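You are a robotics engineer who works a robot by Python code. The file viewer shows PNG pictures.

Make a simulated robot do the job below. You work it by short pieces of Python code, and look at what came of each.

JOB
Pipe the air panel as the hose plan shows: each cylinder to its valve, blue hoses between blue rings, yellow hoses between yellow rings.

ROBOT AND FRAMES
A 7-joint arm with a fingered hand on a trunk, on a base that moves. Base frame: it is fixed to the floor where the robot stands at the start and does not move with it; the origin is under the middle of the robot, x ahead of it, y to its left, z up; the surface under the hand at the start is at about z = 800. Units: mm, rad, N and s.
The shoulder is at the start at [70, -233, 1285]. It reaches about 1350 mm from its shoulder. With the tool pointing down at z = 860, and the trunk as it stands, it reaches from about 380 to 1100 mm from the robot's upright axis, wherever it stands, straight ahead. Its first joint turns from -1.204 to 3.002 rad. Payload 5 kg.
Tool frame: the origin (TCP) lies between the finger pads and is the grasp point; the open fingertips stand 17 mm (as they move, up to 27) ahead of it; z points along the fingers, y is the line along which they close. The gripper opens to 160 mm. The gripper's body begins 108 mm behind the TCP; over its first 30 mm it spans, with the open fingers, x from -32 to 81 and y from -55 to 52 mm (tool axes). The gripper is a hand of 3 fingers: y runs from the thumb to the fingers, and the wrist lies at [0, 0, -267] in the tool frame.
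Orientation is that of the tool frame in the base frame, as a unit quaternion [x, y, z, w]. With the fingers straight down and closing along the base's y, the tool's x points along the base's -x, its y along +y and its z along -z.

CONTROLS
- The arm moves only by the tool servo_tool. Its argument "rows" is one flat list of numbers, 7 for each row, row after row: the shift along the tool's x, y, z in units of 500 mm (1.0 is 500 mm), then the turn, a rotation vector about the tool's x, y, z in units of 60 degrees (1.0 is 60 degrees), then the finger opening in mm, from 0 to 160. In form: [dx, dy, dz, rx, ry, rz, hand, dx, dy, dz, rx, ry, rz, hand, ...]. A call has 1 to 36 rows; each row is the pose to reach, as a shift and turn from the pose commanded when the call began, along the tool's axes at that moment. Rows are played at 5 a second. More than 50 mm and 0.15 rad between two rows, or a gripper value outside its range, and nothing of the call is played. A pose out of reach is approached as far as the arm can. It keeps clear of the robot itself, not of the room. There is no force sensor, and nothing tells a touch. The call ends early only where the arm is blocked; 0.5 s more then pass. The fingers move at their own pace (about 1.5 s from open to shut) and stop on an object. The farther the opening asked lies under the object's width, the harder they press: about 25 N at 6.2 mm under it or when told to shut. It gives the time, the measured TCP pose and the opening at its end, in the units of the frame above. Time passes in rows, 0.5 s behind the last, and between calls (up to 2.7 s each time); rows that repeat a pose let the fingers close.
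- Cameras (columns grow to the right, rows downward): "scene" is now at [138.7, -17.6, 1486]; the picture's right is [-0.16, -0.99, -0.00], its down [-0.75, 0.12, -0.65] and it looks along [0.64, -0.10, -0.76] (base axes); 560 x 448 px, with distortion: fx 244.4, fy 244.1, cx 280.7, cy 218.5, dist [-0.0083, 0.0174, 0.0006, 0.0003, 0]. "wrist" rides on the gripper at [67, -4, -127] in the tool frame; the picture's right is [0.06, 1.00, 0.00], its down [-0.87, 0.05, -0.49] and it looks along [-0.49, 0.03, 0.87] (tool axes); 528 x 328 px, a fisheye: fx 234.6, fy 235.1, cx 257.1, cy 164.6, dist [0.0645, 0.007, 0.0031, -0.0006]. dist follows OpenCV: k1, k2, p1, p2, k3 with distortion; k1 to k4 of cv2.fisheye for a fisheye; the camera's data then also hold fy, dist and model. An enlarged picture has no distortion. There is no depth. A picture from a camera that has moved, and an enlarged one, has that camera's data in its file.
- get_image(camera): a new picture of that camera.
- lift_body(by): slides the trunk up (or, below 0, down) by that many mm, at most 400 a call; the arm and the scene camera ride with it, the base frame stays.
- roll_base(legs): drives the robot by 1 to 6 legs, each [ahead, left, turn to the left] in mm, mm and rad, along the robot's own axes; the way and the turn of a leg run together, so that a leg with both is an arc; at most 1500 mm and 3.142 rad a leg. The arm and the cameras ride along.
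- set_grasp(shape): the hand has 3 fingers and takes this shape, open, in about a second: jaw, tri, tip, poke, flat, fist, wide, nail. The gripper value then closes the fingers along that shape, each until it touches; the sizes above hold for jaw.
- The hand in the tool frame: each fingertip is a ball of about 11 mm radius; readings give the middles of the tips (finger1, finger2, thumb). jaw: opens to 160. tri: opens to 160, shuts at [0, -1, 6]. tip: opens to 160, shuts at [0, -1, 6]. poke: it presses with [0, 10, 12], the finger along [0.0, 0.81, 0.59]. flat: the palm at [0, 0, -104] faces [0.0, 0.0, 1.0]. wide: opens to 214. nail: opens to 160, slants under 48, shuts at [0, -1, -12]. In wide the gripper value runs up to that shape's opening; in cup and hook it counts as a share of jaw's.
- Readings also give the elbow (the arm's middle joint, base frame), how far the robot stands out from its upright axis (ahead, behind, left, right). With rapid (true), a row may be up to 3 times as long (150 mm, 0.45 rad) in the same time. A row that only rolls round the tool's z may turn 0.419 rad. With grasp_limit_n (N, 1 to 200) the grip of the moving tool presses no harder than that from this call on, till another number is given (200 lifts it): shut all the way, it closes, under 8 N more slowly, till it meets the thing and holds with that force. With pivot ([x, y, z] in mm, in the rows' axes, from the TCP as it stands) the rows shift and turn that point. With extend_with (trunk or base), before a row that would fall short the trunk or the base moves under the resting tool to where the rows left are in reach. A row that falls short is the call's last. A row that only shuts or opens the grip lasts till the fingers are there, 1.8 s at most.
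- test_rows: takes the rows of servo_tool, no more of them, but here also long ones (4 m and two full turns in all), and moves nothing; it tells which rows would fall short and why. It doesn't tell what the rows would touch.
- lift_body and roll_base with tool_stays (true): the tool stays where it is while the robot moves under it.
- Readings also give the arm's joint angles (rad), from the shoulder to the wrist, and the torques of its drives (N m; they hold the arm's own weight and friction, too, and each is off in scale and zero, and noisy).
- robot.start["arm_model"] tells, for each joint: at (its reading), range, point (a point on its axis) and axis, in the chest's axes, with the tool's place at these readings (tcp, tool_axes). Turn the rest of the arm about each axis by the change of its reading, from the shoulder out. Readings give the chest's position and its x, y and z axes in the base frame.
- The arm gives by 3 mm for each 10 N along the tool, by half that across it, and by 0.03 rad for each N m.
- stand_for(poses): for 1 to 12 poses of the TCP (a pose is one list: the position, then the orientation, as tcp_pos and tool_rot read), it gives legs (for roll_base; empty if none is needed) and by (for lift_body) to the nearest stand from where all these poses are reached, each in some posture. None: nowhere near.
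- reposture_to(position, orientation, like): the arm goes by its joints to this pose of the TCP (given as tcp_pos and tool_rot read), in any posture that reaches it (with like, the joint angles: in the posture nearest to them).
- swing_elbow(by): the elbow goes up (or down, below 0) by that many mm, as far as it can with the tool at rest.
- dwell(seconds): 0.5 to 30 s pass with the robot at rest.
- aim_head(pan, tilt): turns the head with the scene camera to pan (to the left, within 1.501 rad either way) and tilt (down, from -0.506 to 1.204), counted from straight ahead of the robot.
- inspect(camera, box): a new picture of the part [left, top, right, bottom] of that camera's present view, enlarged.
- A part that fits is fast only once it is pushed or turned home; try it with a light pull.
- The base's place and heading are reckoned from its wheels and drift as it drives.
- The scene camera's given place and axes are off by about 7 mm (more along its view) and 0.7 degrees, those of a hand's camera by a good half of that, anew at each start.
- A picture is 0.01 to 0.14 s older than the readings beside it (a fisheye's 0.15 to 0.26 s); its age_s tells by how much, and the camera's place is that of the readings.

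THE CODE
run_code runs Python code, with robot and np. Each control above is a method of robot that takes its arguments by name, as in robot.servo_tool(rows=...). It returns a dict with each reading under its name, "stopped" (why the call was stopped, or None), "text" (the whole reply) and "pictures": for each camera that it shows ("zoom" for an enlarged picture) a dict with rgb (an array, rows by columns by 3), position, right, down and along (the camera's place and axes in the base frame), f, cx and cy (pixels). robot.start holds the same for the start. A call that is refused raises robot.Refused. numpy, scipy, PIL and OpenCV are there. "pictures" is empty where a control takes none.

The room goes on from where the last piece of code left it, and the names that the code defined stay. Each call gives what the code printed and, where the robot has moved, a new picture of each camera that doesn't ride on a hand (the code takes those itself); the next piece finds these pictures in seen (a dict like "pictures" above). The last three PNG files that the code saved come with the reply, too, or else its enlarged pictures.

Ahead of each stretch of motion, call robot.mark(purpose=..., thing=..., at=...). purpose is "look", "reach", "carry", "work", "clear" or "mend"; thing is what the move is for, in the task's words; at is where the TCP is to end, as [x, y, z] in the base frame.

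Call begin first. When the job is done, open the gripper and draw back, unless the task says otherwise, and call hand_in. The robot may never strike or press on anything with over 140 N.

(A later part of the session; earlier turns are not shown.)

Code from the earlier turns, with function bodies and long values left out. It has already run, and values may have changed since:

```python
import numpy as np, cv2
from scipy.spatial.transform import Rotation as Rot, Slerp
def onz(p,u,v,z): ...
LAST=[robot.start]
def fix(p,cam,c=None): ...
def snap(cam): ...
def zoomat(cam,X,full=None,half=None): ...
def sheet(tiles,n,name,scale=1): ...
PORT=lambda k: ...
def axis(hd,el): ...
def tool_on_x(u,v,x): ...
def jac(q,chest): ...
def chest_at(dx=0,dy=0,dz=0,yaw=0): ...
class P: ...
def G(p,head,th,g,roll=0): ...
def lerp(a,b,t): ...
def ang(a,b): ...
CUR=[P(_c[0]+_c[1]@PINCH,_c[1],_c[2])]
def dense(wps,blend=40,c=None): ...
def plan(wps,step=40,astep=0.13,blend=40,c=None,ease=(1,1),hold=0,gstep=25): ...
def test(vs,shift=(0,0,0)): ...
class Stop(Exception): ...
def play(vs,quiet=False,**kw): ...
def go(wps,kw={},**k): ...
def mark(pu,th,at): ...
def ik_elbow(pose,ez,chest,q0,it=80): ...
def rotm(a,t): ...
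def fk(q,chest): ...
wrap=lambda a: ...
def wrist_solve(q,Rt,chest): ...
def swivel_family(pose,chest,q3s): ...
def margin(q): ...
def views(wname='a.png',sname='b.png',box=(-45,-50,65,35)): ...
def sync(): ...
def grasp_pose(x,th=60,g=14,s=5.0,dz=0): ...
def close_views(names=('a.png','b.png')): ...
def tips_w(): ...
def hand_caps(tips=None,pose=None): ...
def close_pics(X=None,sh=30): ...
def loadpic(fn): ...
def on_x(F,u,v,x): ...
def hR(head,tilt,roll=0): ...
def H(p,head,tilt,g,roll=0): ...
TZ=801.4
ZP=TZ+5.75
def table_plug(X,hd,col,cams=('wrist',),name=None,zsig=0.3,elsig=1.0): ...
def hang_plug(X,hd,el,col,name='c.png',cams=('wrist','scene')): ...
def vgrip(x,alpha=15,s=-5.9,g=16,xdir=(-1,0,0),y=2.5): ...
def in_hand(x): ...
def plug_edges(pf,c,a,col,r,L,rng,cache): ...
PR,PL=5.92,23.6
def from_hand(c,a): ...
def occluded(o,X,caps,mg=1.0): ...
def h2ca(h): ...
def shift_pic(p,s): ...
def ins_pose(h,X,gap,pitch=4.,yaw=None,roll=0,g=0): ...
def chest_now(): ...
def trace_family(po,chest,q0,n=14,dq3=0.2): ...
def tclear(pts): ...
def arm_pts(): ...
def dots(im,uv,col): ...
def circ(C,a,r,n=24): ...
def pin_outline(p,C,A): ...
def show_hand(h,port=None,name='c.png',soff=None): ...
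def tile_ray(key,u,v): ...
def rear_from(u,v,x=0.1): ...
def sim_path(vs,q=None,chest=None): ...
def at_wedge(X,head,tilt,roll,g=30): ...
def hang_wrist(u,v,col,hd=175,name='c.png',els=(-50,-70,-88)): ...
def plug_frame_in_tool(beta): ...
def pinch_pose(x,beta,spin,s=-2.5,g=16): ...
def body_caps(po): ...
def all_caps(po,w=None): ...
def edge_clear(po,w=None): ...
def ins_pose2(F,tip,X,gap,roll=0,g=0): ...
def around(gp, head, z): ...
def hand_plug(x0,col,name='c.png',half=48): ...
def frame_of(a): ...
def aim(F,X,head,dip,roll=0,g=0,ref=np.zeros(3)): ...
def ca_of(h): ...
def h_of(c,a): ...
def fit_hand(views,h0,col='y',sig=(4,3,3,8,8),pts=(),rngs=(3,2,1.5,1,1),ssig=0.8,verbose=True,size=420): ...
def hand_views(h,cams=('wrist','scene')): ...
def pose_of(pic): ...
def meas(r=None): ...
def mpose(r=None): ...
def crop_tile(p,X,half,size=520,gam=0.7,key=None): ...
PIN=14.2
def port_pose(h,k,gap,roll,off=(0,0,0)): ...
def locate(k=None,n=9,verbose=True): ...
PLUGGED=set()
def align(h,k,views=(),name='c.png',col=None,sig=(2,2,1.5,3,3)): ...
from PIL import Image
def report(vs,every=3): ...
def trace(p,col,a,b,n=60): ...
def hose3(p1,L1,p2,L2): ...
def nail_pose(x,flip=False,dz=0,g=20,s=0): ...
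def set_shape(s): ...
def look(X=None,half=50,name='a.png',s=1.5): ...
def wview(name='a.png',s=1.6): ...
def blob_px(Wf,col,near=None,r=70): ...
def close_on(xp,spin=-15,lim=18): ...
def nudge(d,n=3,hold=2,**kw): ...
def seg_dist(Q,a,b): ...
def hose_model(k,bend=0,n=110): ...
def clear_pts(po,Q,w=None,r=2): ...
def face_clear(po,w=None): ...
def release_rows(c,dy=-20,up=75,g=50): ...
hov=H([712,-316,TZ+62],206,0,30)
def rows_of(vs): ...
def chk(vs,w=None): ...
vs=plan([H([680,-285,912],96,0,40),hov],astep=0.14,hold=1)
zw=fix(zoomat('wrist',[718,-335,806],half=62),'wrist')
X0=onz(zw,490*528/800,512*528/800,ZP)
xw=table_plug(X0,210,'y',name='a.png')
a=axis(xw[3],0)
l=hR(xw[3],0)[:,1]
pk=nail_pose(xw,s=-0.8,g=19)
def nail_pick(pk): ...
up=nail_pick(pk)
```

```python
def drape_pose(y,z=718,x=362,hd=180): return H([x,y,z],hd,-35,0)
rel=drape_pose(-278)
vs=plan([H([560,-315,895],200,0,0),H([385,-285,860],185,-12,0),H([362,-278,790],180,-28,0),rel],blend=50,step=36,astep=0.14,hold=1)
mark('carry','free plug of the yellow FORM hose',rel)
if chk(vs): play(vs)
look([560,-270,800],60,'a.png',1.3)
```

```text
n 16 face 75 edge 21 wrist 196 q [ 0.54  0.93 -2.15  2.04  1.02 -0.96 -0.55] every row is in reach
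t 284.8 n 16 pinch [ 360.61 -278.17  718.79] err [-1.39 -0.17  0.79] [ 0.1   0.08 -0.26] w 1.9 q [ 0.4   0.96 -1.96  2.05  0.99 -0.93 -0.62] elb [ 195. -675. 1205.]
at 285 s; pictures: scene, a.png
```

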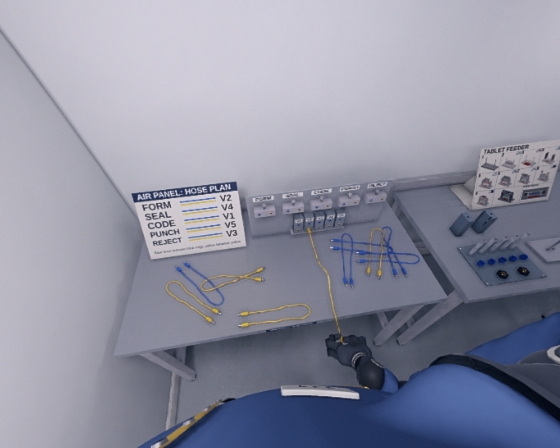

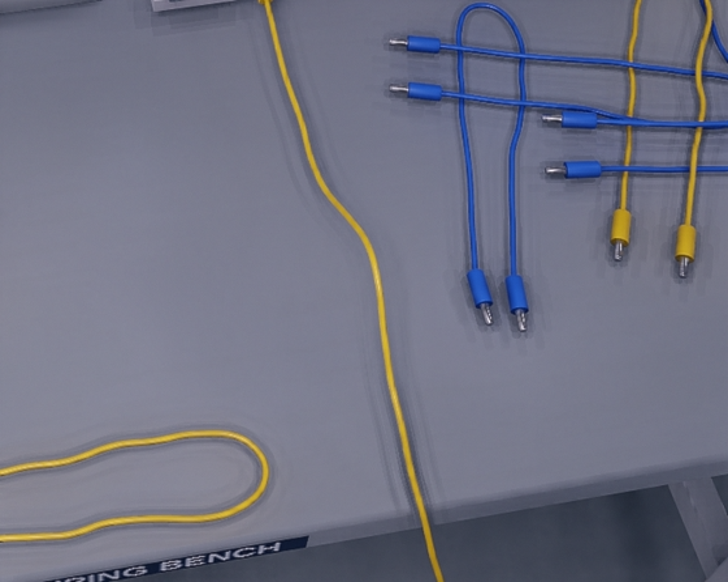

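```python
mark('clear','free plug of the yellow FORM hose',CUR[0])
set_shape('jaw')
wview('a.png')
```

```text
at 286 s; pictures: scene, a.png
```

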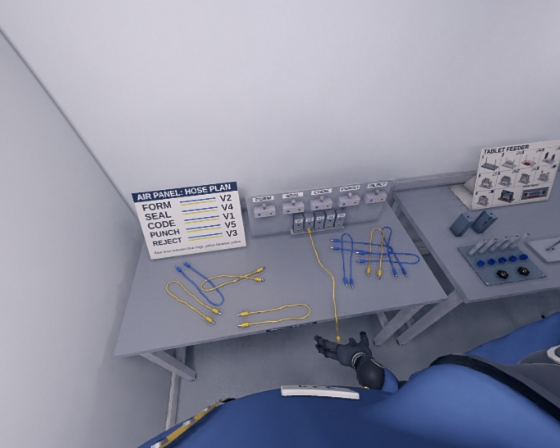

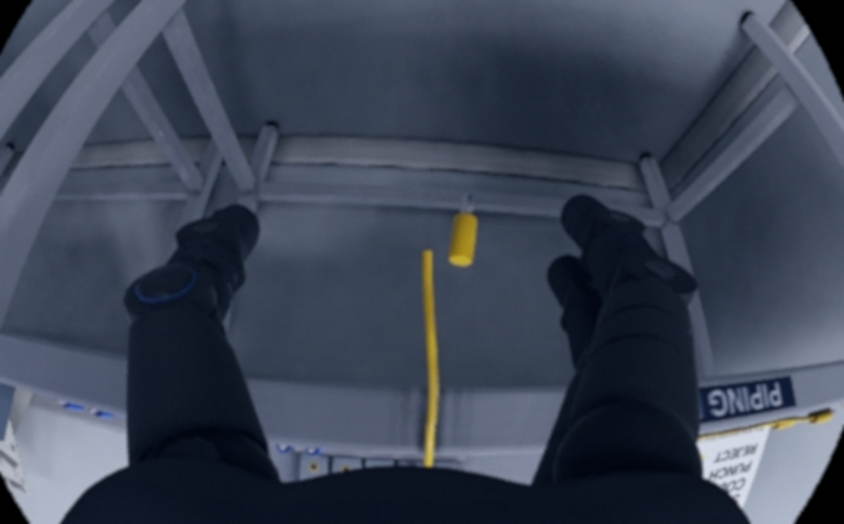

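```python
Wf=wview('a.png'); print(blob_px(Wf,'y',(257,160),90))
```

```text
(np.int64(275), np.int64(150))
at 288 s; pictures: a.png
```

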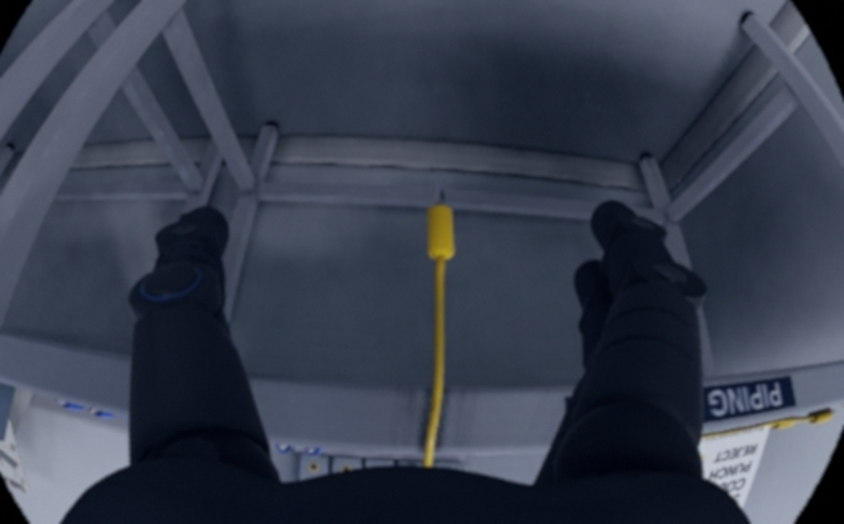

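```python
def find_hang(col,near=(257,160),r=90):
    Wf=snap('wrist'); u,v=blob_px(Wf,col,near,r); x,z=hang_wrist(u,v,col,name=None,els=(-70,-88))
    try:
        x2,_=hang_plug(x[:3],x[3],x[4],col,name='b.png')
        if np.linalg.norm(x2[:3]-x[:3])<6: x=x2
    except Exception as ex: print('no stereo',ex)
    return x
def choose_spin(x,spins=(-15,-25,-35,-45,-5,10,25)):
    cl=[edge_clear(pinch_pose(x,35,sp,s=-5,g=22)) for sp in spins]; print('edge',np.round(cl,1))
    for sp,c in zip(spins,cl):
        if c>4: return sp
    return spins[int(np.argmax(cl))]
def approach(x,col,spin,thing):
    gp=pinch_pose(x,35,spin,s=-5,g=20); c=CUR[0]
    mark('reach',thing,gp)
    vs=plan([gp.mv(-gp.R[:,2]*16,g=40),gp],blend=10,step=16,gstep=20,hold=2)
    if not chk(vs,30): raise Stop()
    play(vs,grasp_limit_n=18)
    xp,c,a,z=hand_plug(x,col,'a.png'); return xp
x=find_hang('y'); spin=choose_spin(x); print(spin)
xp=approach(x,'y',spin,'hanging plug of the yellow FORM hose')
```

```text
plug [ 378.83 -263.18  699.77  131.5   -92.15] [ 0.02 -0.03 -1.  ] [53] 0.66 sd [ 0.38  0.05  0.22 18.65  0.48]
tri [ 380.48 -262.34  698.88] [0.6 0.6] plug [ 381.49 -262.84  698.22   36.66  -94.14] [53, 47] 1.81 sd [0.08 0.02 0.06 4.36 0.45]
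edge [ 12.7  17.6  20.9  18.3   6.1  -3.2 -11.3]
-15
n 11 face 388 edge 9 wrist 164 q [ 0.48  1.03 -1.88  2.04  0.53 -0.85 -0.01] every row is in reach
t 290.4 n 11 pinch [ 384.38 -264.22  712.09] err [-0.92  0.47  0.53] [-0.11  0.16 -0.21] w 26.0 q [ 0.46  1.03 -1.87  2.05  0.56 -0.86 -0.04] elb [ 199. -696. 1244.] 
beta 31.6 skew 0.6 centre from pinch (ahead,left,up) [ 4.79 -1.71  0.17] n [53] rms 0.85 sd [ 0.34  0.02  0.26 16.46  0.15]
at 290 s; pictures: scene, b.png, a.png
```

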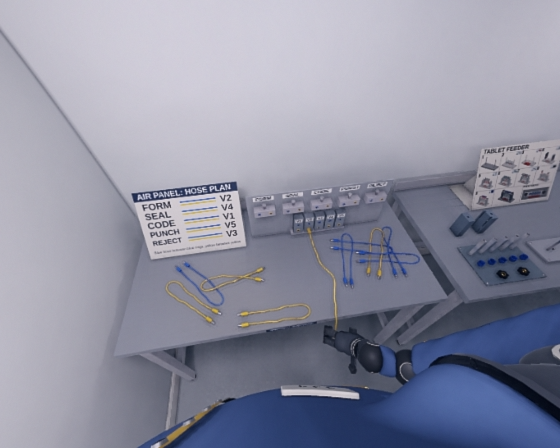

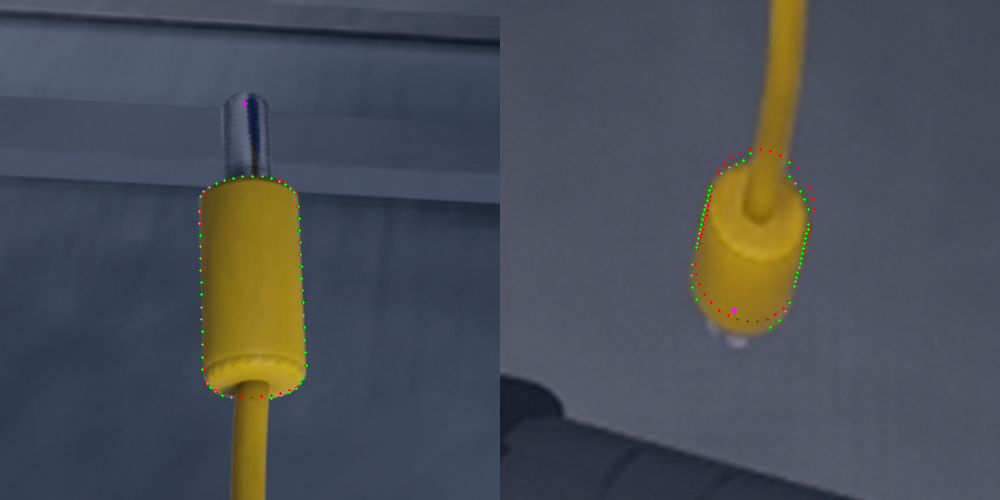

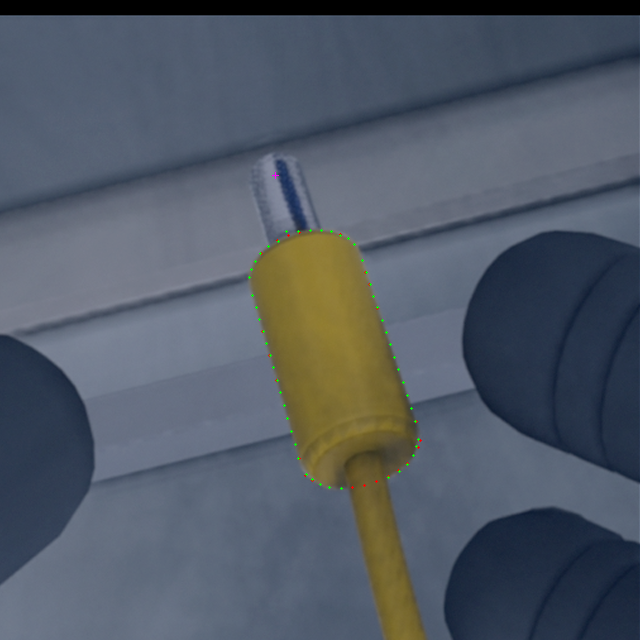

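```python
H0=np.array([3.8,-2,-2,33,11])
def grip(xp,col):
    g=close_on(xp)
    h,t=fit_hand(hand_views(H0,('wrist',)),H0,col); sheet(t,1,'a.png',1); return h
def carry_path(h,k,roll=-17,y1=None,y2=None,zmid=None,gap=10):
    F1=frame_of(ca_of(h)[1]); c=CUR[0]; X=PORT(k); y0=c.p[1]; zm=max(895,X[2]+25) if zmid is None else zmid
    y1=y0+(X[1]-y0)*0.35 if y1 is None else y1; y2=y0+(X[1]-y0)*0.85 if y2 is None else y2
    W=[c.mv([-25 if c.p[2]>650 else -40,0,50])]
    if c.p[2]<650: W+=[P([360,y0,760],c.R,0)]
    W+=[aim(F1,[372,y0,872],150,55,-15),aim(F1,[480,y1,(895+zm)/2],100,25,-15),aim(F1,[620,y2,zm],50,10,roll),port_pose(h,k,45,roll,(0,0,6)),port_pose(h,k,gap,roll)]
    return plan(W,blend=50,astep=0.14,hold=2)
h=grip(xp,'y')
for ro in(-17,-5,-30):
    vs=carry_path(h,'FORMy',ro); chk(vs,5)
```

```text
t 292.1 n 4 pinch [ 382.87 -262.57  712.78] err [-1.87  0.62  1.07] [-0.03  0.16 -0.19] w 6.6 q [ 0.46  1.03 -1.87  2.05  0.56 -0.87 -0.04] elb [ 202. -694. 1243.] 
h [ 3.5  -0.75 -0.62 33.92 10.05  0.   -0.  ] sd [1.18 0.41 1.99 3.52 0.79] n [32] rms 0.62 tip [ 19.22 -11.64  30.1 ]
n 32 face 24 edge 11 wrist 180 q [ 0.3   0.18 -0.99  1.83  1.56 -0.9   1.45] every row is in reach
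n 33 face 24 edge 11 wrist 179 q [ 1.26  0.39 -2.29  1.9   1.37 -1.65  2.97] every row is in reach
n 32 face 24 edge 11 wrist 179 q [ 0.16  0.01 -0.79  1.78  1.42 -0.61  1.2 ] every row is in reach
at 292 s; pictures: scene, a.png
```

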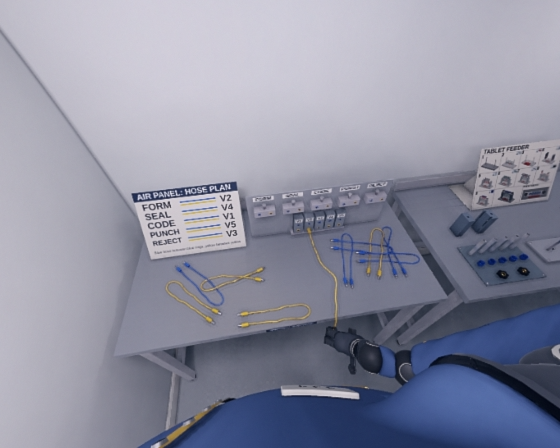

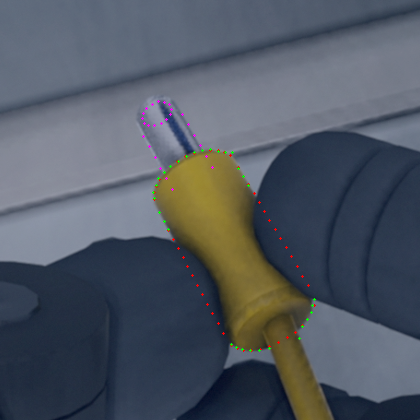

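```python
h,t=fit_hand(hand_views(h,('wrist',)),h,'y')
q0=np.array([0.45,0.58,-1.35,1.68,1.23,-1.05,2.31])
for k in('FORMb','FORMy','SEALy','CODEy','PUNCHy','REJECTy','V1y','V5y','V1b','V5b'):
    s=k+' '
    for ro in(-45,-30,-17,-5,10):
        fam=trace_family(port_pose(h,k,0,ro),chest_now(),q0)
        b=max(fam.items(),key=lambda kv:margin(kv[1][0])) if fam else None
        s+=' | %d: m%.2f q3 %.1f clr %.0f ey %.0f'%(ro,margin(b[1][0]),b[0],tclear(b[1][1]),b[1][1][3][1]) if b else ' | none'
    print(s)
```

```text
h [ 3.19 -0.87 -0.24 33.58 10.16 -0.    0.  ] sd [1.16 0.39 1.88 3.33 0.77] n [32] rms 0.43 tip [ 19.25 -11.58  29.71]
FORMb  | -45: m0.16 q3 -0.6 clr 191 ey -80 | -30: m0.19 q3 -0.6 clr 207 ey -96 | -17: m0.23 q3 -0.6 clr 214 ey -119 | -5: m0.29 q3 -0.6 clr 216 ey -152 | 10: m0.42 q3 -0.8 clr 202 ey -302
FORMy  | -45: m0.24 q3 -0.6 clr 184 ey -126 | -30: m0.25 q3 -0.6 clr 199 ey -145 | -17: m0.28 q3 -0.6 clr 207 ey -172 | -5: m0.36 q3 -0.6 clr 209 ey -209 | 10: m0.52 q3 -0.8 clr 206 ey -368
SEALy  | -45: m0.30 q3 -0.4 clr 179 ey -166 | -30: m0.35 q3 -0.4 clr 196 ey -189 | -17: m0.41 q3 -0.4 clr 204 ey -224 | -5: m0.51 q3 -0.6 clr 206 ey -373 | 10: m0.47 q3 -0.4 clr 215 ey -378
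CODEy  | -45: m0.45 q3 -0.4 clr 167 ey -309 | -30: m0.51 q3 -0.4 clr 186 ey -346 | -17: m0.53 q3 -0.6 clr 206 ey -483 | -5: m0.49 q3 -0.6 clr 231 ey -554 | 10: m0.40 q3 0.0 clr 222 ey -355
PUNCHy  | -45: m0.62 q3 -0.2 clr 166 ey -366 | -30: m0.58 q3 -0.6 clr 193 ey -573 | -17: m0.53 q3 -0.6 clr 228 ey -632 | -5: m0.51 q3 0.2 clr 214 ey -320 | 10: m0.34 q3 0.4 clr 220 ey -299
REJECTy  | -45: m0.67 q3 -0.4 clr 168 ey -583 | -30: m0.63 q3 -0.4 clr 210 ey -639 | -17: m0.60 q3 0.2 clr 218 ey -432 | -5: m0.58 q3 0.4 clr 225 ey -381 | 10: m0.04 q3 0.4 clr 251 ey -459
V1y  | -45: m0.35 q3 -0.6 clr 58 ey -254 | -30: m0.44 q3 -0.6 clr 84 ey -288 | -17: m0.56 q3 -0.6 clr 102 ey -328 | -5: m0.69 q3 -0.6 clr 114 ey -376 | 10: m0.50 q3 -0.4 clr 128 ey -365
V5y  | -45: m0.59 q3 -0.4 clr 52 ey -373 | -30: m0.72 q3 -0.4 clr 80 ey -416 | -17: m0.76 q3 -0.4 clr 103 ey -465 | -5: m0.63 q3 -0.2 clr 123 ey -436 | 10: m0.51 q3 0.2 clr 133 ey -302
V1b  | -45: m0.33 q3 -0.4 clr 103 ey -182 | -30: m0.39 q3 -0.6 clr 118 ey -289 | -17: m0.51 q3 -0.6 clr 133 ey -329 | -5: m0.68 q3 -0.6 clr 145 ey -379 | 10: m0.52 q3 -0.4 clr 156 ey -371
V5b  | -45: m0.57 q3 -0.4 clr 84 ey -382 | -30: m0.69 q3 -0.4 clr 112 ey -425 | -17: m0.70 q3 -0.6 clr 134 ey -545 | -5: m0.62 q3 -0.2 clr 155 ey -450 | 10: m0.48 q3 0.2 clr 161 ey -312
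at 292 s; pictures: 1423_zoom.png
```

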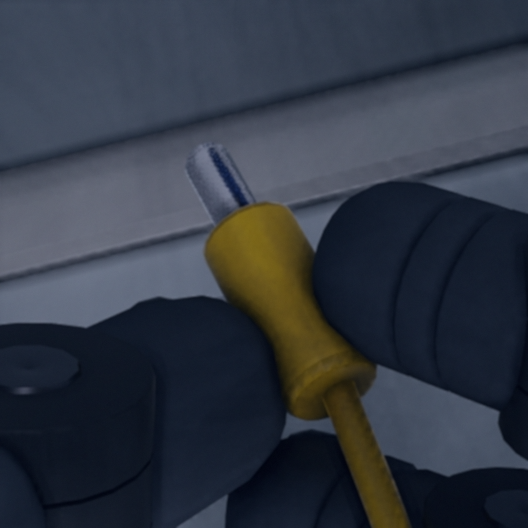

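```python
def carry(h,k,thing,roll=-17,**kw):
    vs=carry_path(h,k,roll,**kw); end=vs[-1]
    print('after:',test(vs[::2]+[end.mv([32,0,0])]+release_rows(end.mv([25,0,0])))[:200])
    if not chk(vs,5): raise Stop()
    mark('carry',thing,end); play(vs); print('wrist clearance %.0f'%tclear(arm_pts()))
    return align(h,k,name='a.png')
h,e,A=carry(h,'FORMy','yellow FORM hose to the FORM cylinder'); wview('b.png')
```

```text
after: every row is in reach
n 32 face 24 edge 11 wrist 180 q [ 0.29  0.18 -0.98  1.83  1.54 -0.88  1.46] every row is in reach
t 299.0 n 32 pinch [759.24 -77.97 982.9 ] err [-0.61 -1.51 -0.03] [ 0.12 -0.08  0.02] w 5.1 q [ 0.14  0.06 -0.78  1.87  1.36 -0.76  1.4 ] elb [ 176. -239.  983.] 
wrist clearance 196
h [ 3.72 -1.99 -1.3  34.76 13.61 -0.    0.  ] sd [0.78 0.33 1.26 2.27 0.9 ] n [30] rms 0.69 tip [ 18.82 -11.8   30.16]
rings ['FORMy', 'FORMb', 'SEALb', 'SEALy', 'V1b', 'CODEb', 'V2b', 'V3b'] hand shift [ 0.19  0.06 -1.06] turn [ 0.16  0.05 -0.23] rms 0.62
tip - hole [-10.14  -1.39  -1.63] axis [1.   0.06 0.  ]
at 299 s; pictures: scene, a.png, b.png
```

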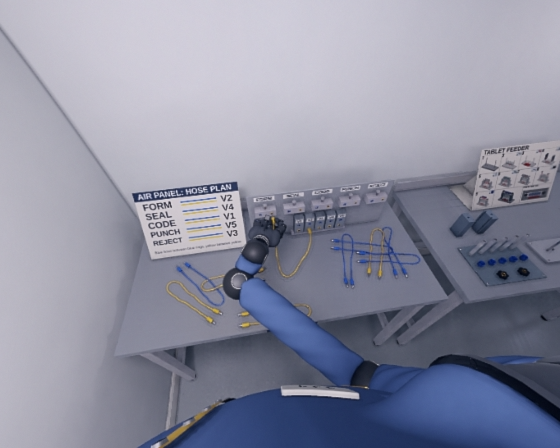

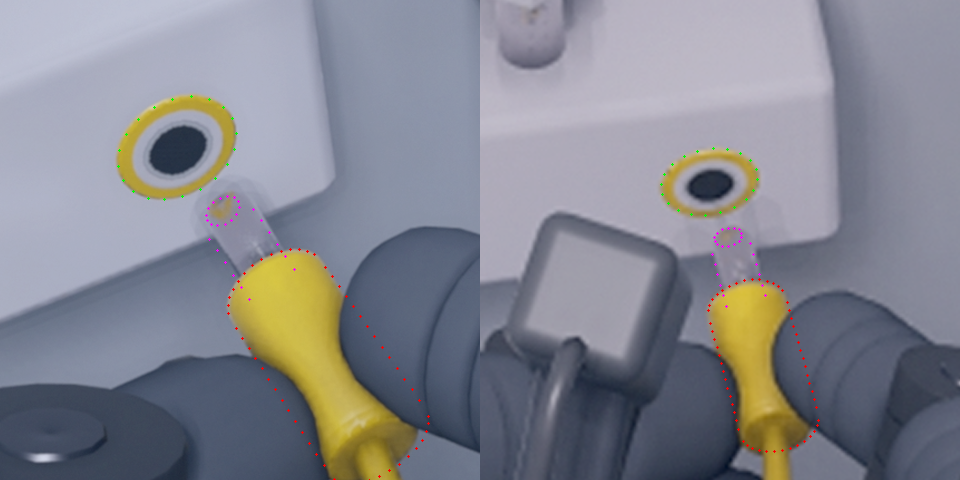

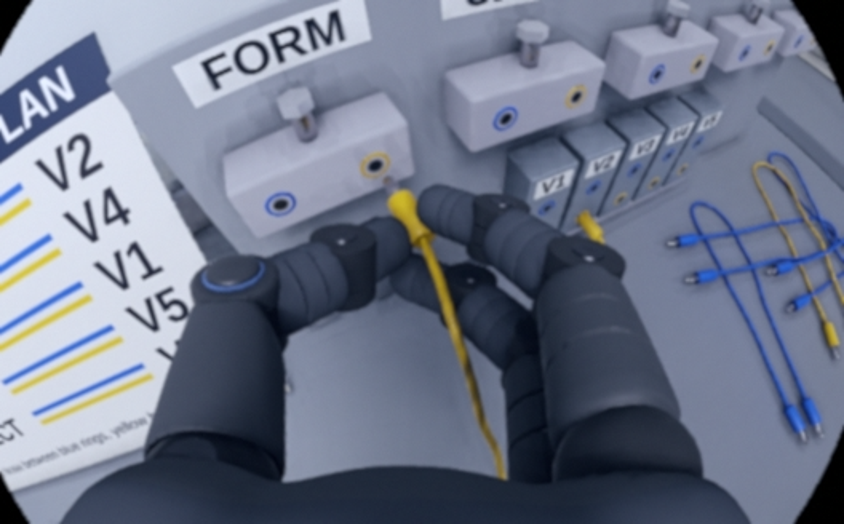

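```python
def close_in(h,e,A,gap=2,gain=0.7):
    c=CUR[0]; cc,a=ca_of(h); tip=c.p+c.R@(cc+a*(PL/2+PIN))
    w=np.cross(A,[1,0,0]); Rx=Rot.from_rotvec(w*gain if np.linalg.norm(w)>0.025 else w*0).as_matrix()
    t=P(tip+Rx@(c.p-tip)+[-gap-e[0],-e[1],-e[2]],Rx@c.R,0)
    play([lerp(c,t,s) for s in(0.35,0.75,1,1,1)],quiet=True)
h3,t=fit_hand(hand_views(h),h,'y',sig=(2,2,1.5,3,3))
mark('carry','yellow FORM hose to the FORM cylinder',CUR[0].mv([24,0,0]))
close_in(h,e,A)
h,e,A=align(h,'FORMy',name='a.png')
h3,t=fit_hand(hand_views(h),h,'y',sig=(2,2,1.5,3,3)); sheet(t,2,'b.png')
```

```text
h [ 4.09 -1.77 -1.97 35.78 12.86 -0.    0.01  0.18 -0.86] sd [0.59 0.27 0.94 1.38 0.61] n [28, 29] rms 0.67 tip [ 19.01 -11.79  30.63]
h [ 3.96 -1.88 -1.76 35.33 13.5  -0.   -0.  ] sd [0.67 0.31 1.11 2.1  0.9 ] n [28] rms 0.59 tip [ 18.8  -11.87  30.48]
rings ['FORMy', 'FORMb', 'SEALb', 'SEALy', 'V1b', 'CODEb', 'V2b', 'V3b'] hand shift [ 1.09 -0.57 -1.95] turn [0.01 0.28 0.4 ] rms 0.77
tip - hole [-1.98  0.66 -0.04] axis [1.   0.03 0.01]
h [ 4.21 -1.77 -2.25 35.93 13.18  0.01  0.   -1.31 -0.4 ] sd [0.58 0.26 0.93 1.42 0.55] n [28, 30] rms 0.85 tip [ 18.85 -11.86  30.83]
at 300 s; pictures: scene, a.png, b.png
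```

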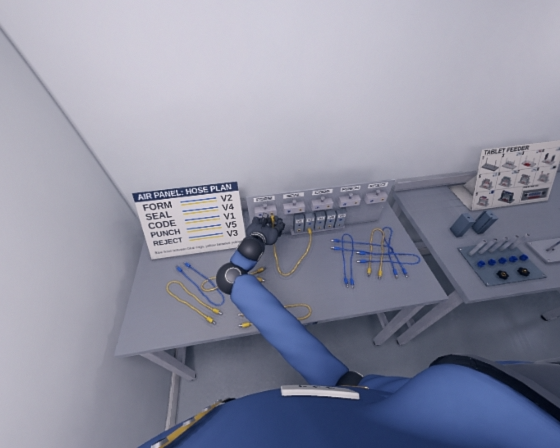

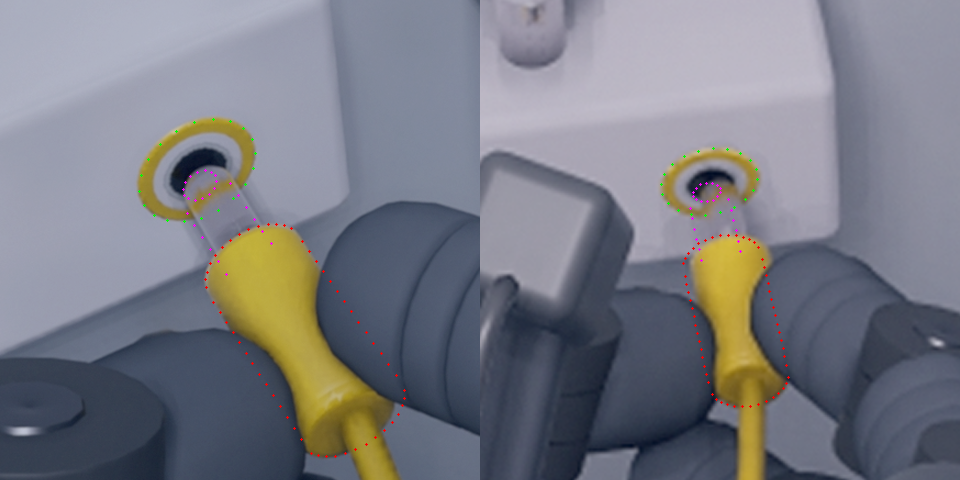

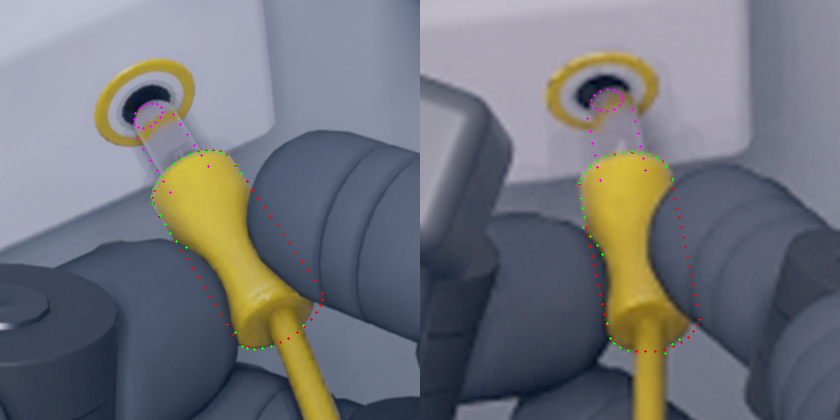

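```python
def enter(e,k,thing,depth=5.5):
    mark('work',thing,CUR[0].mv([16,0,0]))
    c=CUR[0].mv([0,-e[1]*1.1,-e[2]]); p0=meas()[0]; D=depth-e[0]
    play([c.mv([d,0,0]) for d in(0.4,1.5,0.45*D,0.8*D,D,D)],quiet=True)
    mv=meas()[0]-p0; print('entered: moved',mv,'of',round(D,1)); return D-mv[0]
def push_home(k,d=17.5):
    c=CUR[0]; p0=meas()[0]
    play([c.mv([x,0,0]) for x in(2,5,9,13,16,d,d)],grasp_limit_n=60,quiet=True)
    mv=meas()[0]-p0; print('pushed: moved',mv,'lag %.1f'%(d-mv[0]),'w',LAST[0]['gripper_width'])
    return mv
def seat_view(k,name='a.png'):
    a=zoomat('wrist',PORT(k)-[8,0,0],half=34)['rgb']; b=zoomat('scene',PORT(k)-[10,0,0],half=12)['rgb']
    sheet([cv2.resize(a,(420,420),interpolation=cv2.INTER_AREA),cv2.resize(b,(525,420),interpolation=cv2.INTER_CUBIC)[:,52:472]],2,name)
lag=enter(np.array([e[0],0.3,0]),'FORMy','yellow plug into the FORM cylinder')
h2,e2,A2=align(h,'FORMy',name='b.png')
if lag<2 and e2[0]>3.5: push_home('FORMy'); seat_view('FORMy')
```

```text
entered: moved [ 7.93 -1.44 -2.15] of 7.5
h [ 3.8  -1.49 -1.84 34.51 13.46  0.   -0.  ] sd [0.62 0.29 1.07 2.06 1.28] n [23] rms 0.20 tip [ 18.18 -11.93  30.61]
rings ['FORMb', 'SEALb', 'SEALy', 'V1b', 'CODEb', 'V2b', 'V3b'] hand shift [-0.38  0.07 -0.49] turn [ 0.03 -0.   -0.05] rms 0.85
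tip - hole [ 4.31 -0.22 -1.13] axis [ 1.    0.01 -0.  ]
pushed: moved [14.25  2.88  3.11] lag 3.2 w 4.1
at 303 s; pictures: scene, b.png, a.png
```

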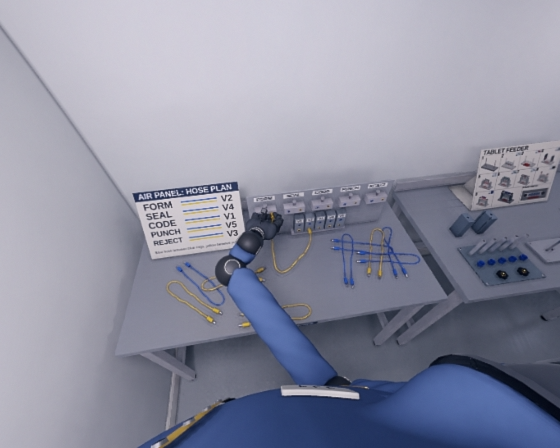

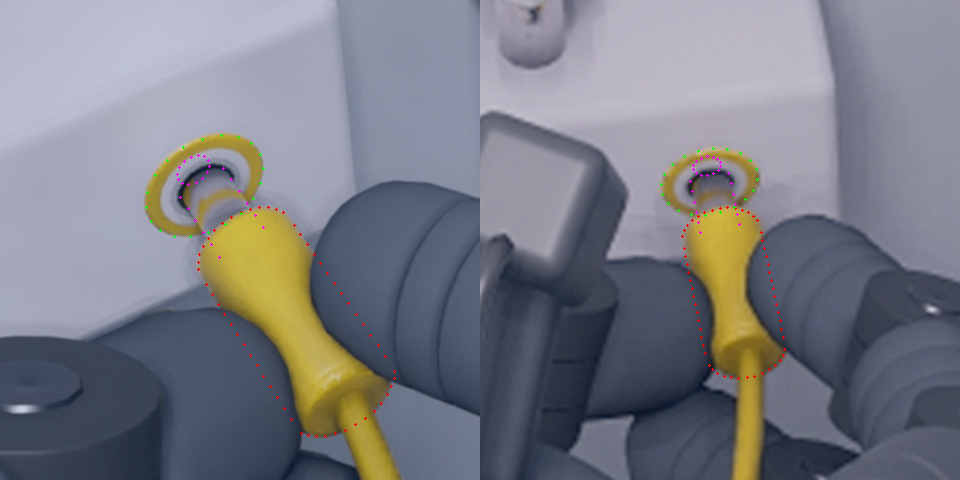

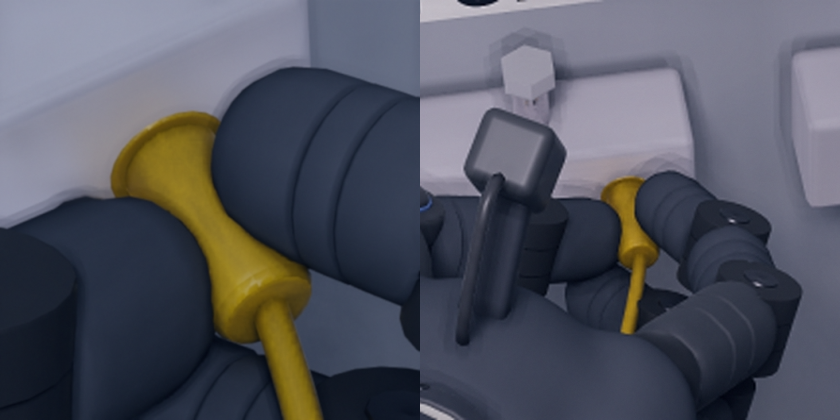

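```python
def let_go(k,thing,dy=-22,pull=7,**kw):
    c=CUR[0]; p1=meas()[0]
    mark('clear',thing,c.mv([-53,dy,75]))
    play([c.mv([-pull*0.6,0,0]),c.mv([-pull,0,0])],quiet=True); print('pull: came back',meas()[0]-p1)
    play(release_rows(CUR[0],dy,**kw),grasp_limit_n=18); PLUGGED.add(k)
let_go('FORMy','yellow plug in the FORM cylinder')
wview('c.png',1.4)
z=zoomat('scene',[660,-520,803],half=40); Image.fromarray(z['rgb']).resize((1400,1110),Image.BICUBIC).save('a.png')
```

```text
pull: came back [-2.42 -0.1   1.11]
t 306.2 n 7 pinch [ 740.42  -95.7  1057.66] err [ 0.22  0.16 -1.96] [ 0.07 -0.14 -0.09] w 48.7 q [ 0.08 -0.11 -0.61  2.02  1.39 -0.68  1.08] elb [ 143. -148.  979.]
at 306 s; pictures: scene, c.png, a.png
```

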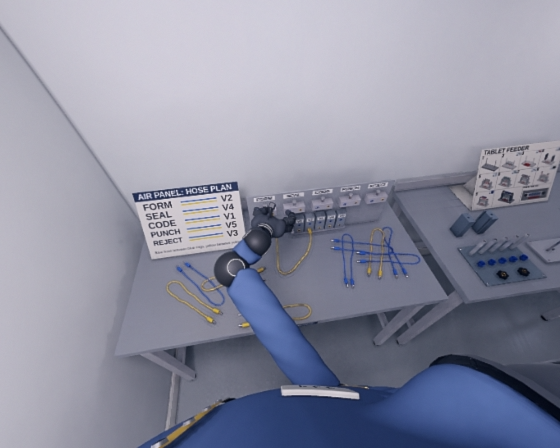

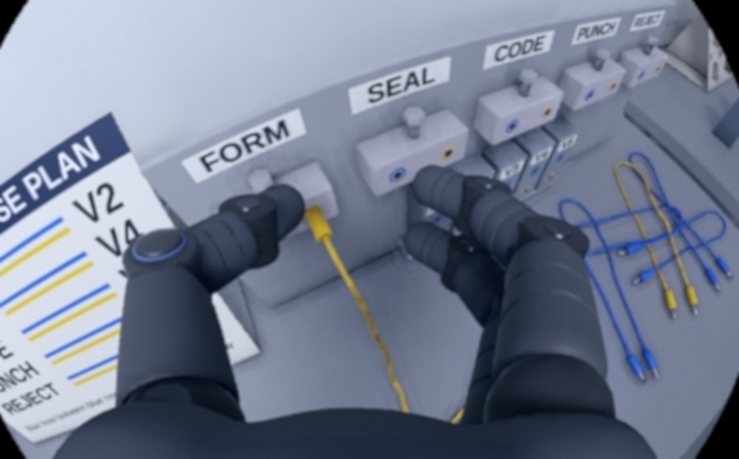

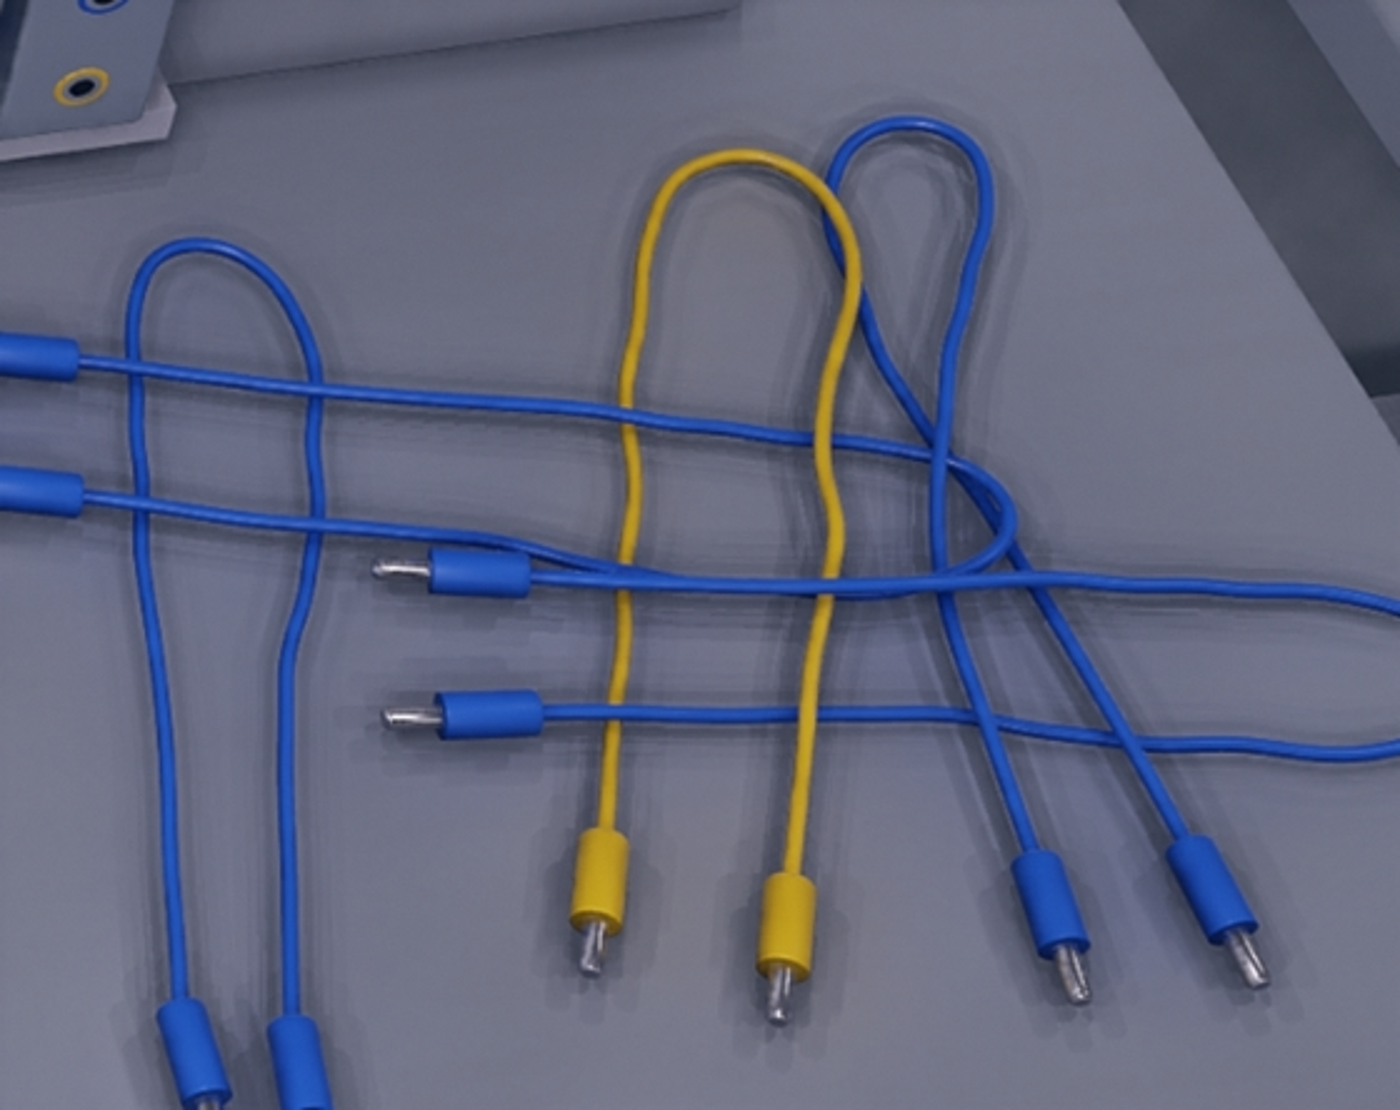

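```python
PL0={'B4b':([624,-447],85,'b'),'B4a':([665,-464],85,'b'),'Y5a':([577,-454],155,'y'),'Y5b':([558,-494],155,'y'),'B3a':([543,-344],178,'b'),'B3b':([535,-367],170,'b'),'B2b':([707,-356],75,'b'),'B2a':([747,-368],75,'b'),'B5a':([552,-557],170,'b'),'B5b':([549,-597],180,'b')}
XP={}; tl=[]
for k,(xy,hd,col) in PL0.items():
    print(k,end=' '); XP[k]=table_plug([*xy,ZP],hd,col,cams=('scene',),name='t.png',zsig=1.0,elsig=4); tl.append(np.array(Image.open('t.png').resize((200,200))))
sheet(tl,5,'a.png')
def nail_caps(po,g=None):
    g=po.g if g is None else g; C=[]
    for x,s in((15,1),(-15,1),(0,-1)):
        t=np.array([x,s*((10.4 if s>0 else 12)+g/2),-12.3]); d=t+[0,s*25,-9.5]; pip=d+[0,s*17,-30]
        C+=[(t,d,11),(d+[-3,0,0],d+[3,0,0],11.5),(d,pip,11.5)]
    return [(po.p+po.R@a,po.p+po.R@b,r) for a,b,r in C]
def plug_pts(x):
    a=axis(x[3],0); c=np.array([x[0],x[1],ZP]); return [(c+np.linspace(-9,9,7)[:,None]*a,PR),(c+np.linspace(13,23,4)[:,None]*a,3)]
def nail_clear(po,others):
    return {k:round(min((seg_dist(Q,a,b)-r-rr).min() for a,b,r in nail_caps(po.mv([0,0,1])) for Q,rr in plug_pts(XP[k])),1) for k in others}
for fl in(False,True):
    for s in(-3,0,3): print(fl,s,nail_clear(nail_pose(XP['B4b'],fl,g=18,s=s),['B4a','Y5a']))
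```

```text
B4b plug [ 624.31 -446.37  807.67   84.14    3.23] [49] 0.49
B4a plug [ 663.71 -466.52  807.66   95.82    9.03] [29] 2.75
Y5a plug [ 575.32 -455.18  807.41  151.91    2.94] [47] 0.52
Y5b plug [ 556.07 -494.17  807.41  151.22    1.72] [48] 0.53
B3a plug [ 548.39 -343.55  807.53  174.81    4.87] [48] 0.33
B3b plug [ 539.88 -366.63  807.47  168.44    4.51] [47] 0.36
B2b plug [ 707.67 -356.18  807.65   71.58   -1.48] [52] 0.61
B2a plug [ 749.33 -368.48  807.67   72.69   -0.95] [52] 0.62
B5a plug [ 551.39 -558.75  807.52  167.66    4.51] [48] 0.41
B5b plug [ 548.75 -598.66  807.44  175.13    5.44] [49] 0.71
False -3 {'B4a': np.float64(-3.1), 'Y5a': np.float64(0.8)}
False 0 {'B4a': np.float64(-3.3), 'Y5a': np.float64(2.2)}
False 3 {'B4a': np.float64(-3.6), 'Y5a': np.float64(3.9)}
True -3 {'B4a': np.float64(-3.1), 'Y5a': np.float64(-3.9)}
True 0 {'B4a': np.float64(-1.9), 'Y5a': np.float64(-3.7)}
True 3 {'B4a': np.float64(-1.6), 'Y5a': np.float64(-2.9)}
at 306 s; pictures: t.png, a.png
```

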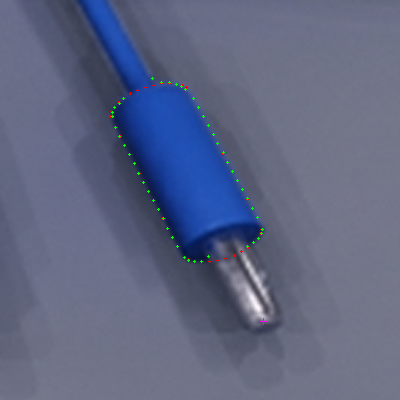

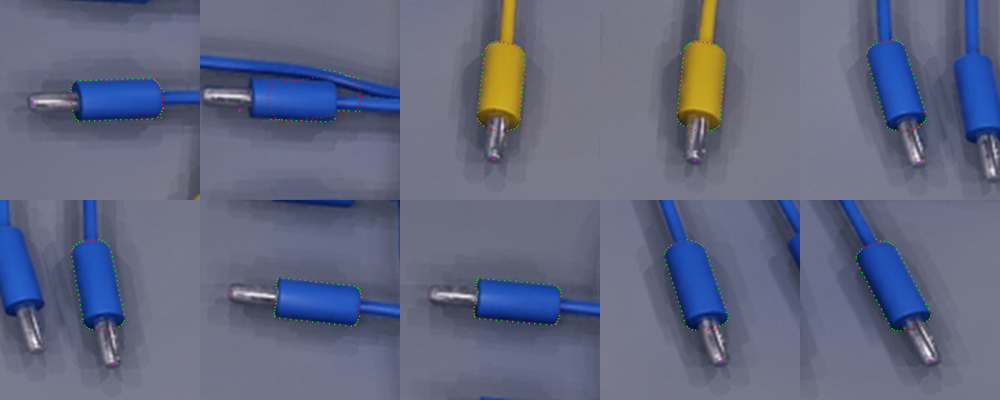

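```python
def nail_pose(x,flip=False,dz=0,g=20,s=0,roll=0,lat=1):
    hd=x[3]+(180 if flip else 0); Rm=hR(hd,0,roll); a=axis(x[3],0)
    return P(np.array([x[0],x[1],TZ-0.5+dz+11*abs(np.sin(np.radians(roll)))])+hR(hd,0)[:,1]*lat+a*s,Rm,g)
XP['B4a']=np.array([665,-462,ZP,85,0])
for ro in(0,-4,-6): print(ro,nail_clear(nail_pose(XP['B4b'],g=18,s=1,roll=ro),['B4a','Y5a']))
hov=nail_pose(XP['B4b'],dz=45,g=18,s=1,roll=-4.5)
vs=plan([H([660,-230,1010],50,25,60),H([630,-420,890],84,0,18),hov],c=P(CUR[0].p,CUR[0].R,160),astep=0.14,hold=1)
if chk(vs+[hov.mv([0,0,-45])]):
    mark('reach','plug of the blue FORM hose',hov.mv([0,0,-45]))
    set_shape('nail'); play(vs,grasp_limit_n=18); print(LAST[0]['fingertips'])
    xw=table_plug(XP['B4b'][:3],84,'b',name='b.png'); wview('a.png')
```

```text
0 {'B4a': np.float64(-2.9), 'Y5a': np.float64(2.7)}
-4 {'B4a': np.float64(0.5), 'Y5a': np.float64(0.4)}
-6 {'B4a': np.float64(2.3), 'Y5a': np.float64(-0.7)}
n 22 face 15 edge -12 wrist 168 q [ 0.4  -0.25  1.06  1.64 -1.53 -1.98  0.6 ] would fall short: row 8, 9, 10, 11, 12 (row 8: joint 5, 7 at its end (1 is at the shoulder); short by 12.0 mm and 0.122 rad; another posture of the arm reaches the last pose; with extend_with the robot looks for a place
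at 306 s; pictures: scene
```

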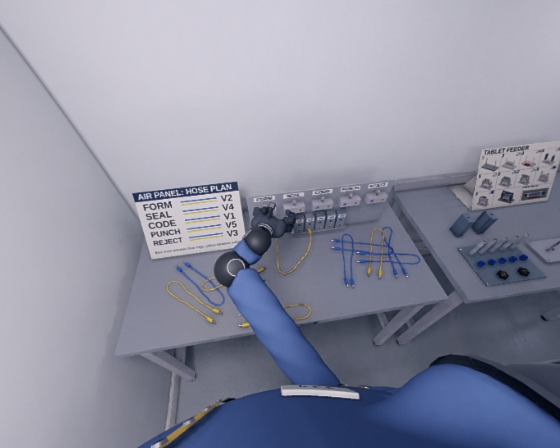

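```python
F0=frame_of(ca_of(H0)[1]); c160=P(CUR[0].p,CUR[0].R,160)
cands={
'a':[aim(F0,[650,-170,1030],45,10,-17,g=90),aim(F0,[600,-300,960],95,25,-15,g=30),hov.mv([0,0,30]),hov],
'b':[aim(F0,[660,-200,1030],50,5,-5,g=90),aim(F0,[610,-340,940],100,35,-5,g=30),hov.mv([0,0,20]),hov],
'c':[aim(F0,[640,-200,1030],70,10,-17,g=70),aim(F0,[610,-380,920],115,45,-15,g=20),hov],
'd':[aim(F0,[660,-250,1000],60,0,0,g=70),H([630,-420,890],95,0,18),hov],
'e':[H([640,-300,960],96,10,40),H([628,-430,880],88,0,18),hov]}
for k,W in cands.items():
    vs=plan(W,c=c160,astep=0.14,hold=1); print(k,end=' '); chk(vs)
```

```text
a n 21 face 19 edge 26 wrist 240 q [ 1.1   1.09 -1.69  1.79 -1.02 -0.37  2.29] every row is in reach
b n 21 face 17 edge 26 wrist 237 q [ 1.67  0.89 -2.56  1.82 -0.62 -0.2   2.5 ] every row is in reach
c n 22 face 17 edge 26 wrist 237 q [ 1.1   1.09 -1.68  1.79 -1.03 -0.37  2.28] every row is in reach
d n 24 face 16 edge 26 wrist 234 q [ 1.67  0.89 -2.56  1.82 -0.62 -0.2   2.5 ] every row is in reach
e n 24 face 14 edge 26 wrist 234 q [ 0.34  0.87 -0.5   1.72 -1.54 -0.69  2.09] every row is in reach
at 306 s; pictures: scene
```

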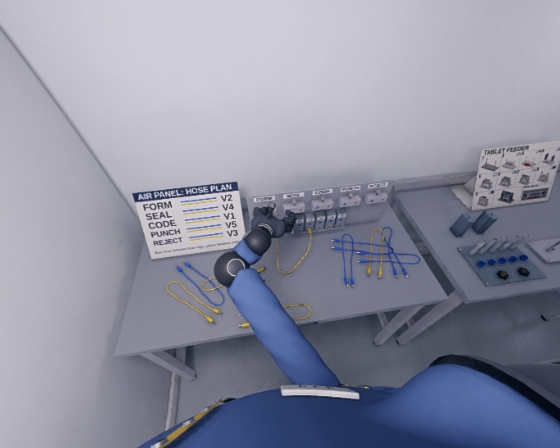

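```python
mark('reach','plug of the blue FORM hose',hov.mv([0,0,-45]))
set_shape('nail'); vs=plan(cands['a'],astep=0.14,hold=1); play(vs,grasp_limit_n=18); print(LAST[0]['fingertips'])
xw=table_plug(XP['B4b'][:3],84,'b',name='b.png'); wview('a.png')
```

```text
t 312.1 n 21 pinch [ 624.18 -445.62  845.32] err [-1.23 -0.13 -1.45] [ 0.23  0.22 -0.3 ] w 17.8 q [ 0.61  1.04 -0.98  1.78 -1.29 -0.53  2.19] elb [ 267. -702. 1295.] 
[[15.5, 19.6, -11.6], [-14.9, 18.8, -11.6], [0.4, -20.4, -13.3]]
plug [ 624.29 -443.51  807.61   81.56    3.85] [47] 1.14
at 312 s; pictures: scene, b.png, a.png
```

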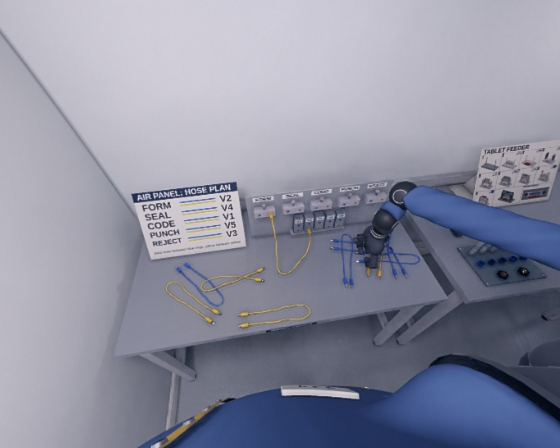

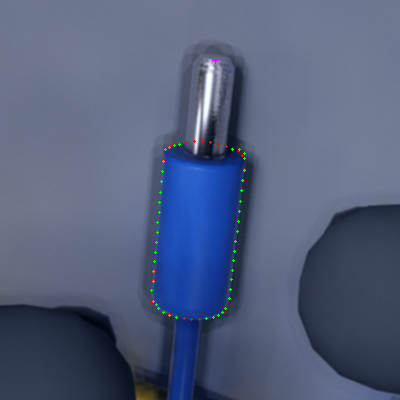

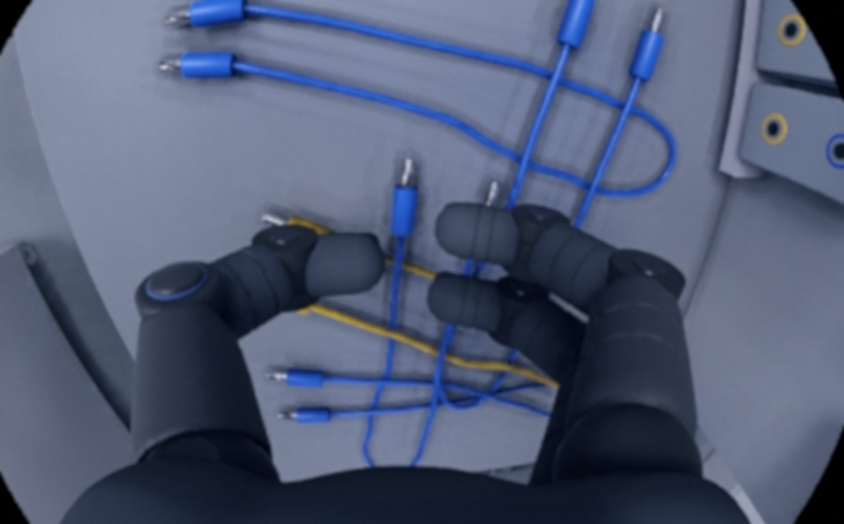

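```python
x=np.array([624.3,-444.5,ZP,83,0]); pk=nail_pose(x,g=18,s=0,roll=-4.5)
up=nail_pick(pk)
mark('carry','plug of the blue FORM hose',[362,-560,718])
play(up+plan([H([585,-470,900],100,0,0),H([500,-530,935],125,0,0)],c=up[-1],ease=(0,1),step=26,blend=40))
look([600,-560,820],48,'a.png',1.8)
```

```text
t 314.6 n 1 pinch [ 626.12 -444.6   801.87] err [0.83 0.02 0.11] [ 0.14 -0.26 -0.02] w 5.5 q [ 0.57  1.01 -1.    1.72 -1.21 -0.56  2.14] elb [ 263. -693. 1273.] 
t 317.7 n 13 pinch [ 498.04 -529.91  936.16] err [-1.96  0.09  1.16] [ 0.15 -0.    0.08] w 4.2 q [ 0.69  1.36 -1.12  2.03 -1.25 -0.33  1.54] elb [ 178. -775. 1431.]
at 318 s; pictures: scene, a.png
```

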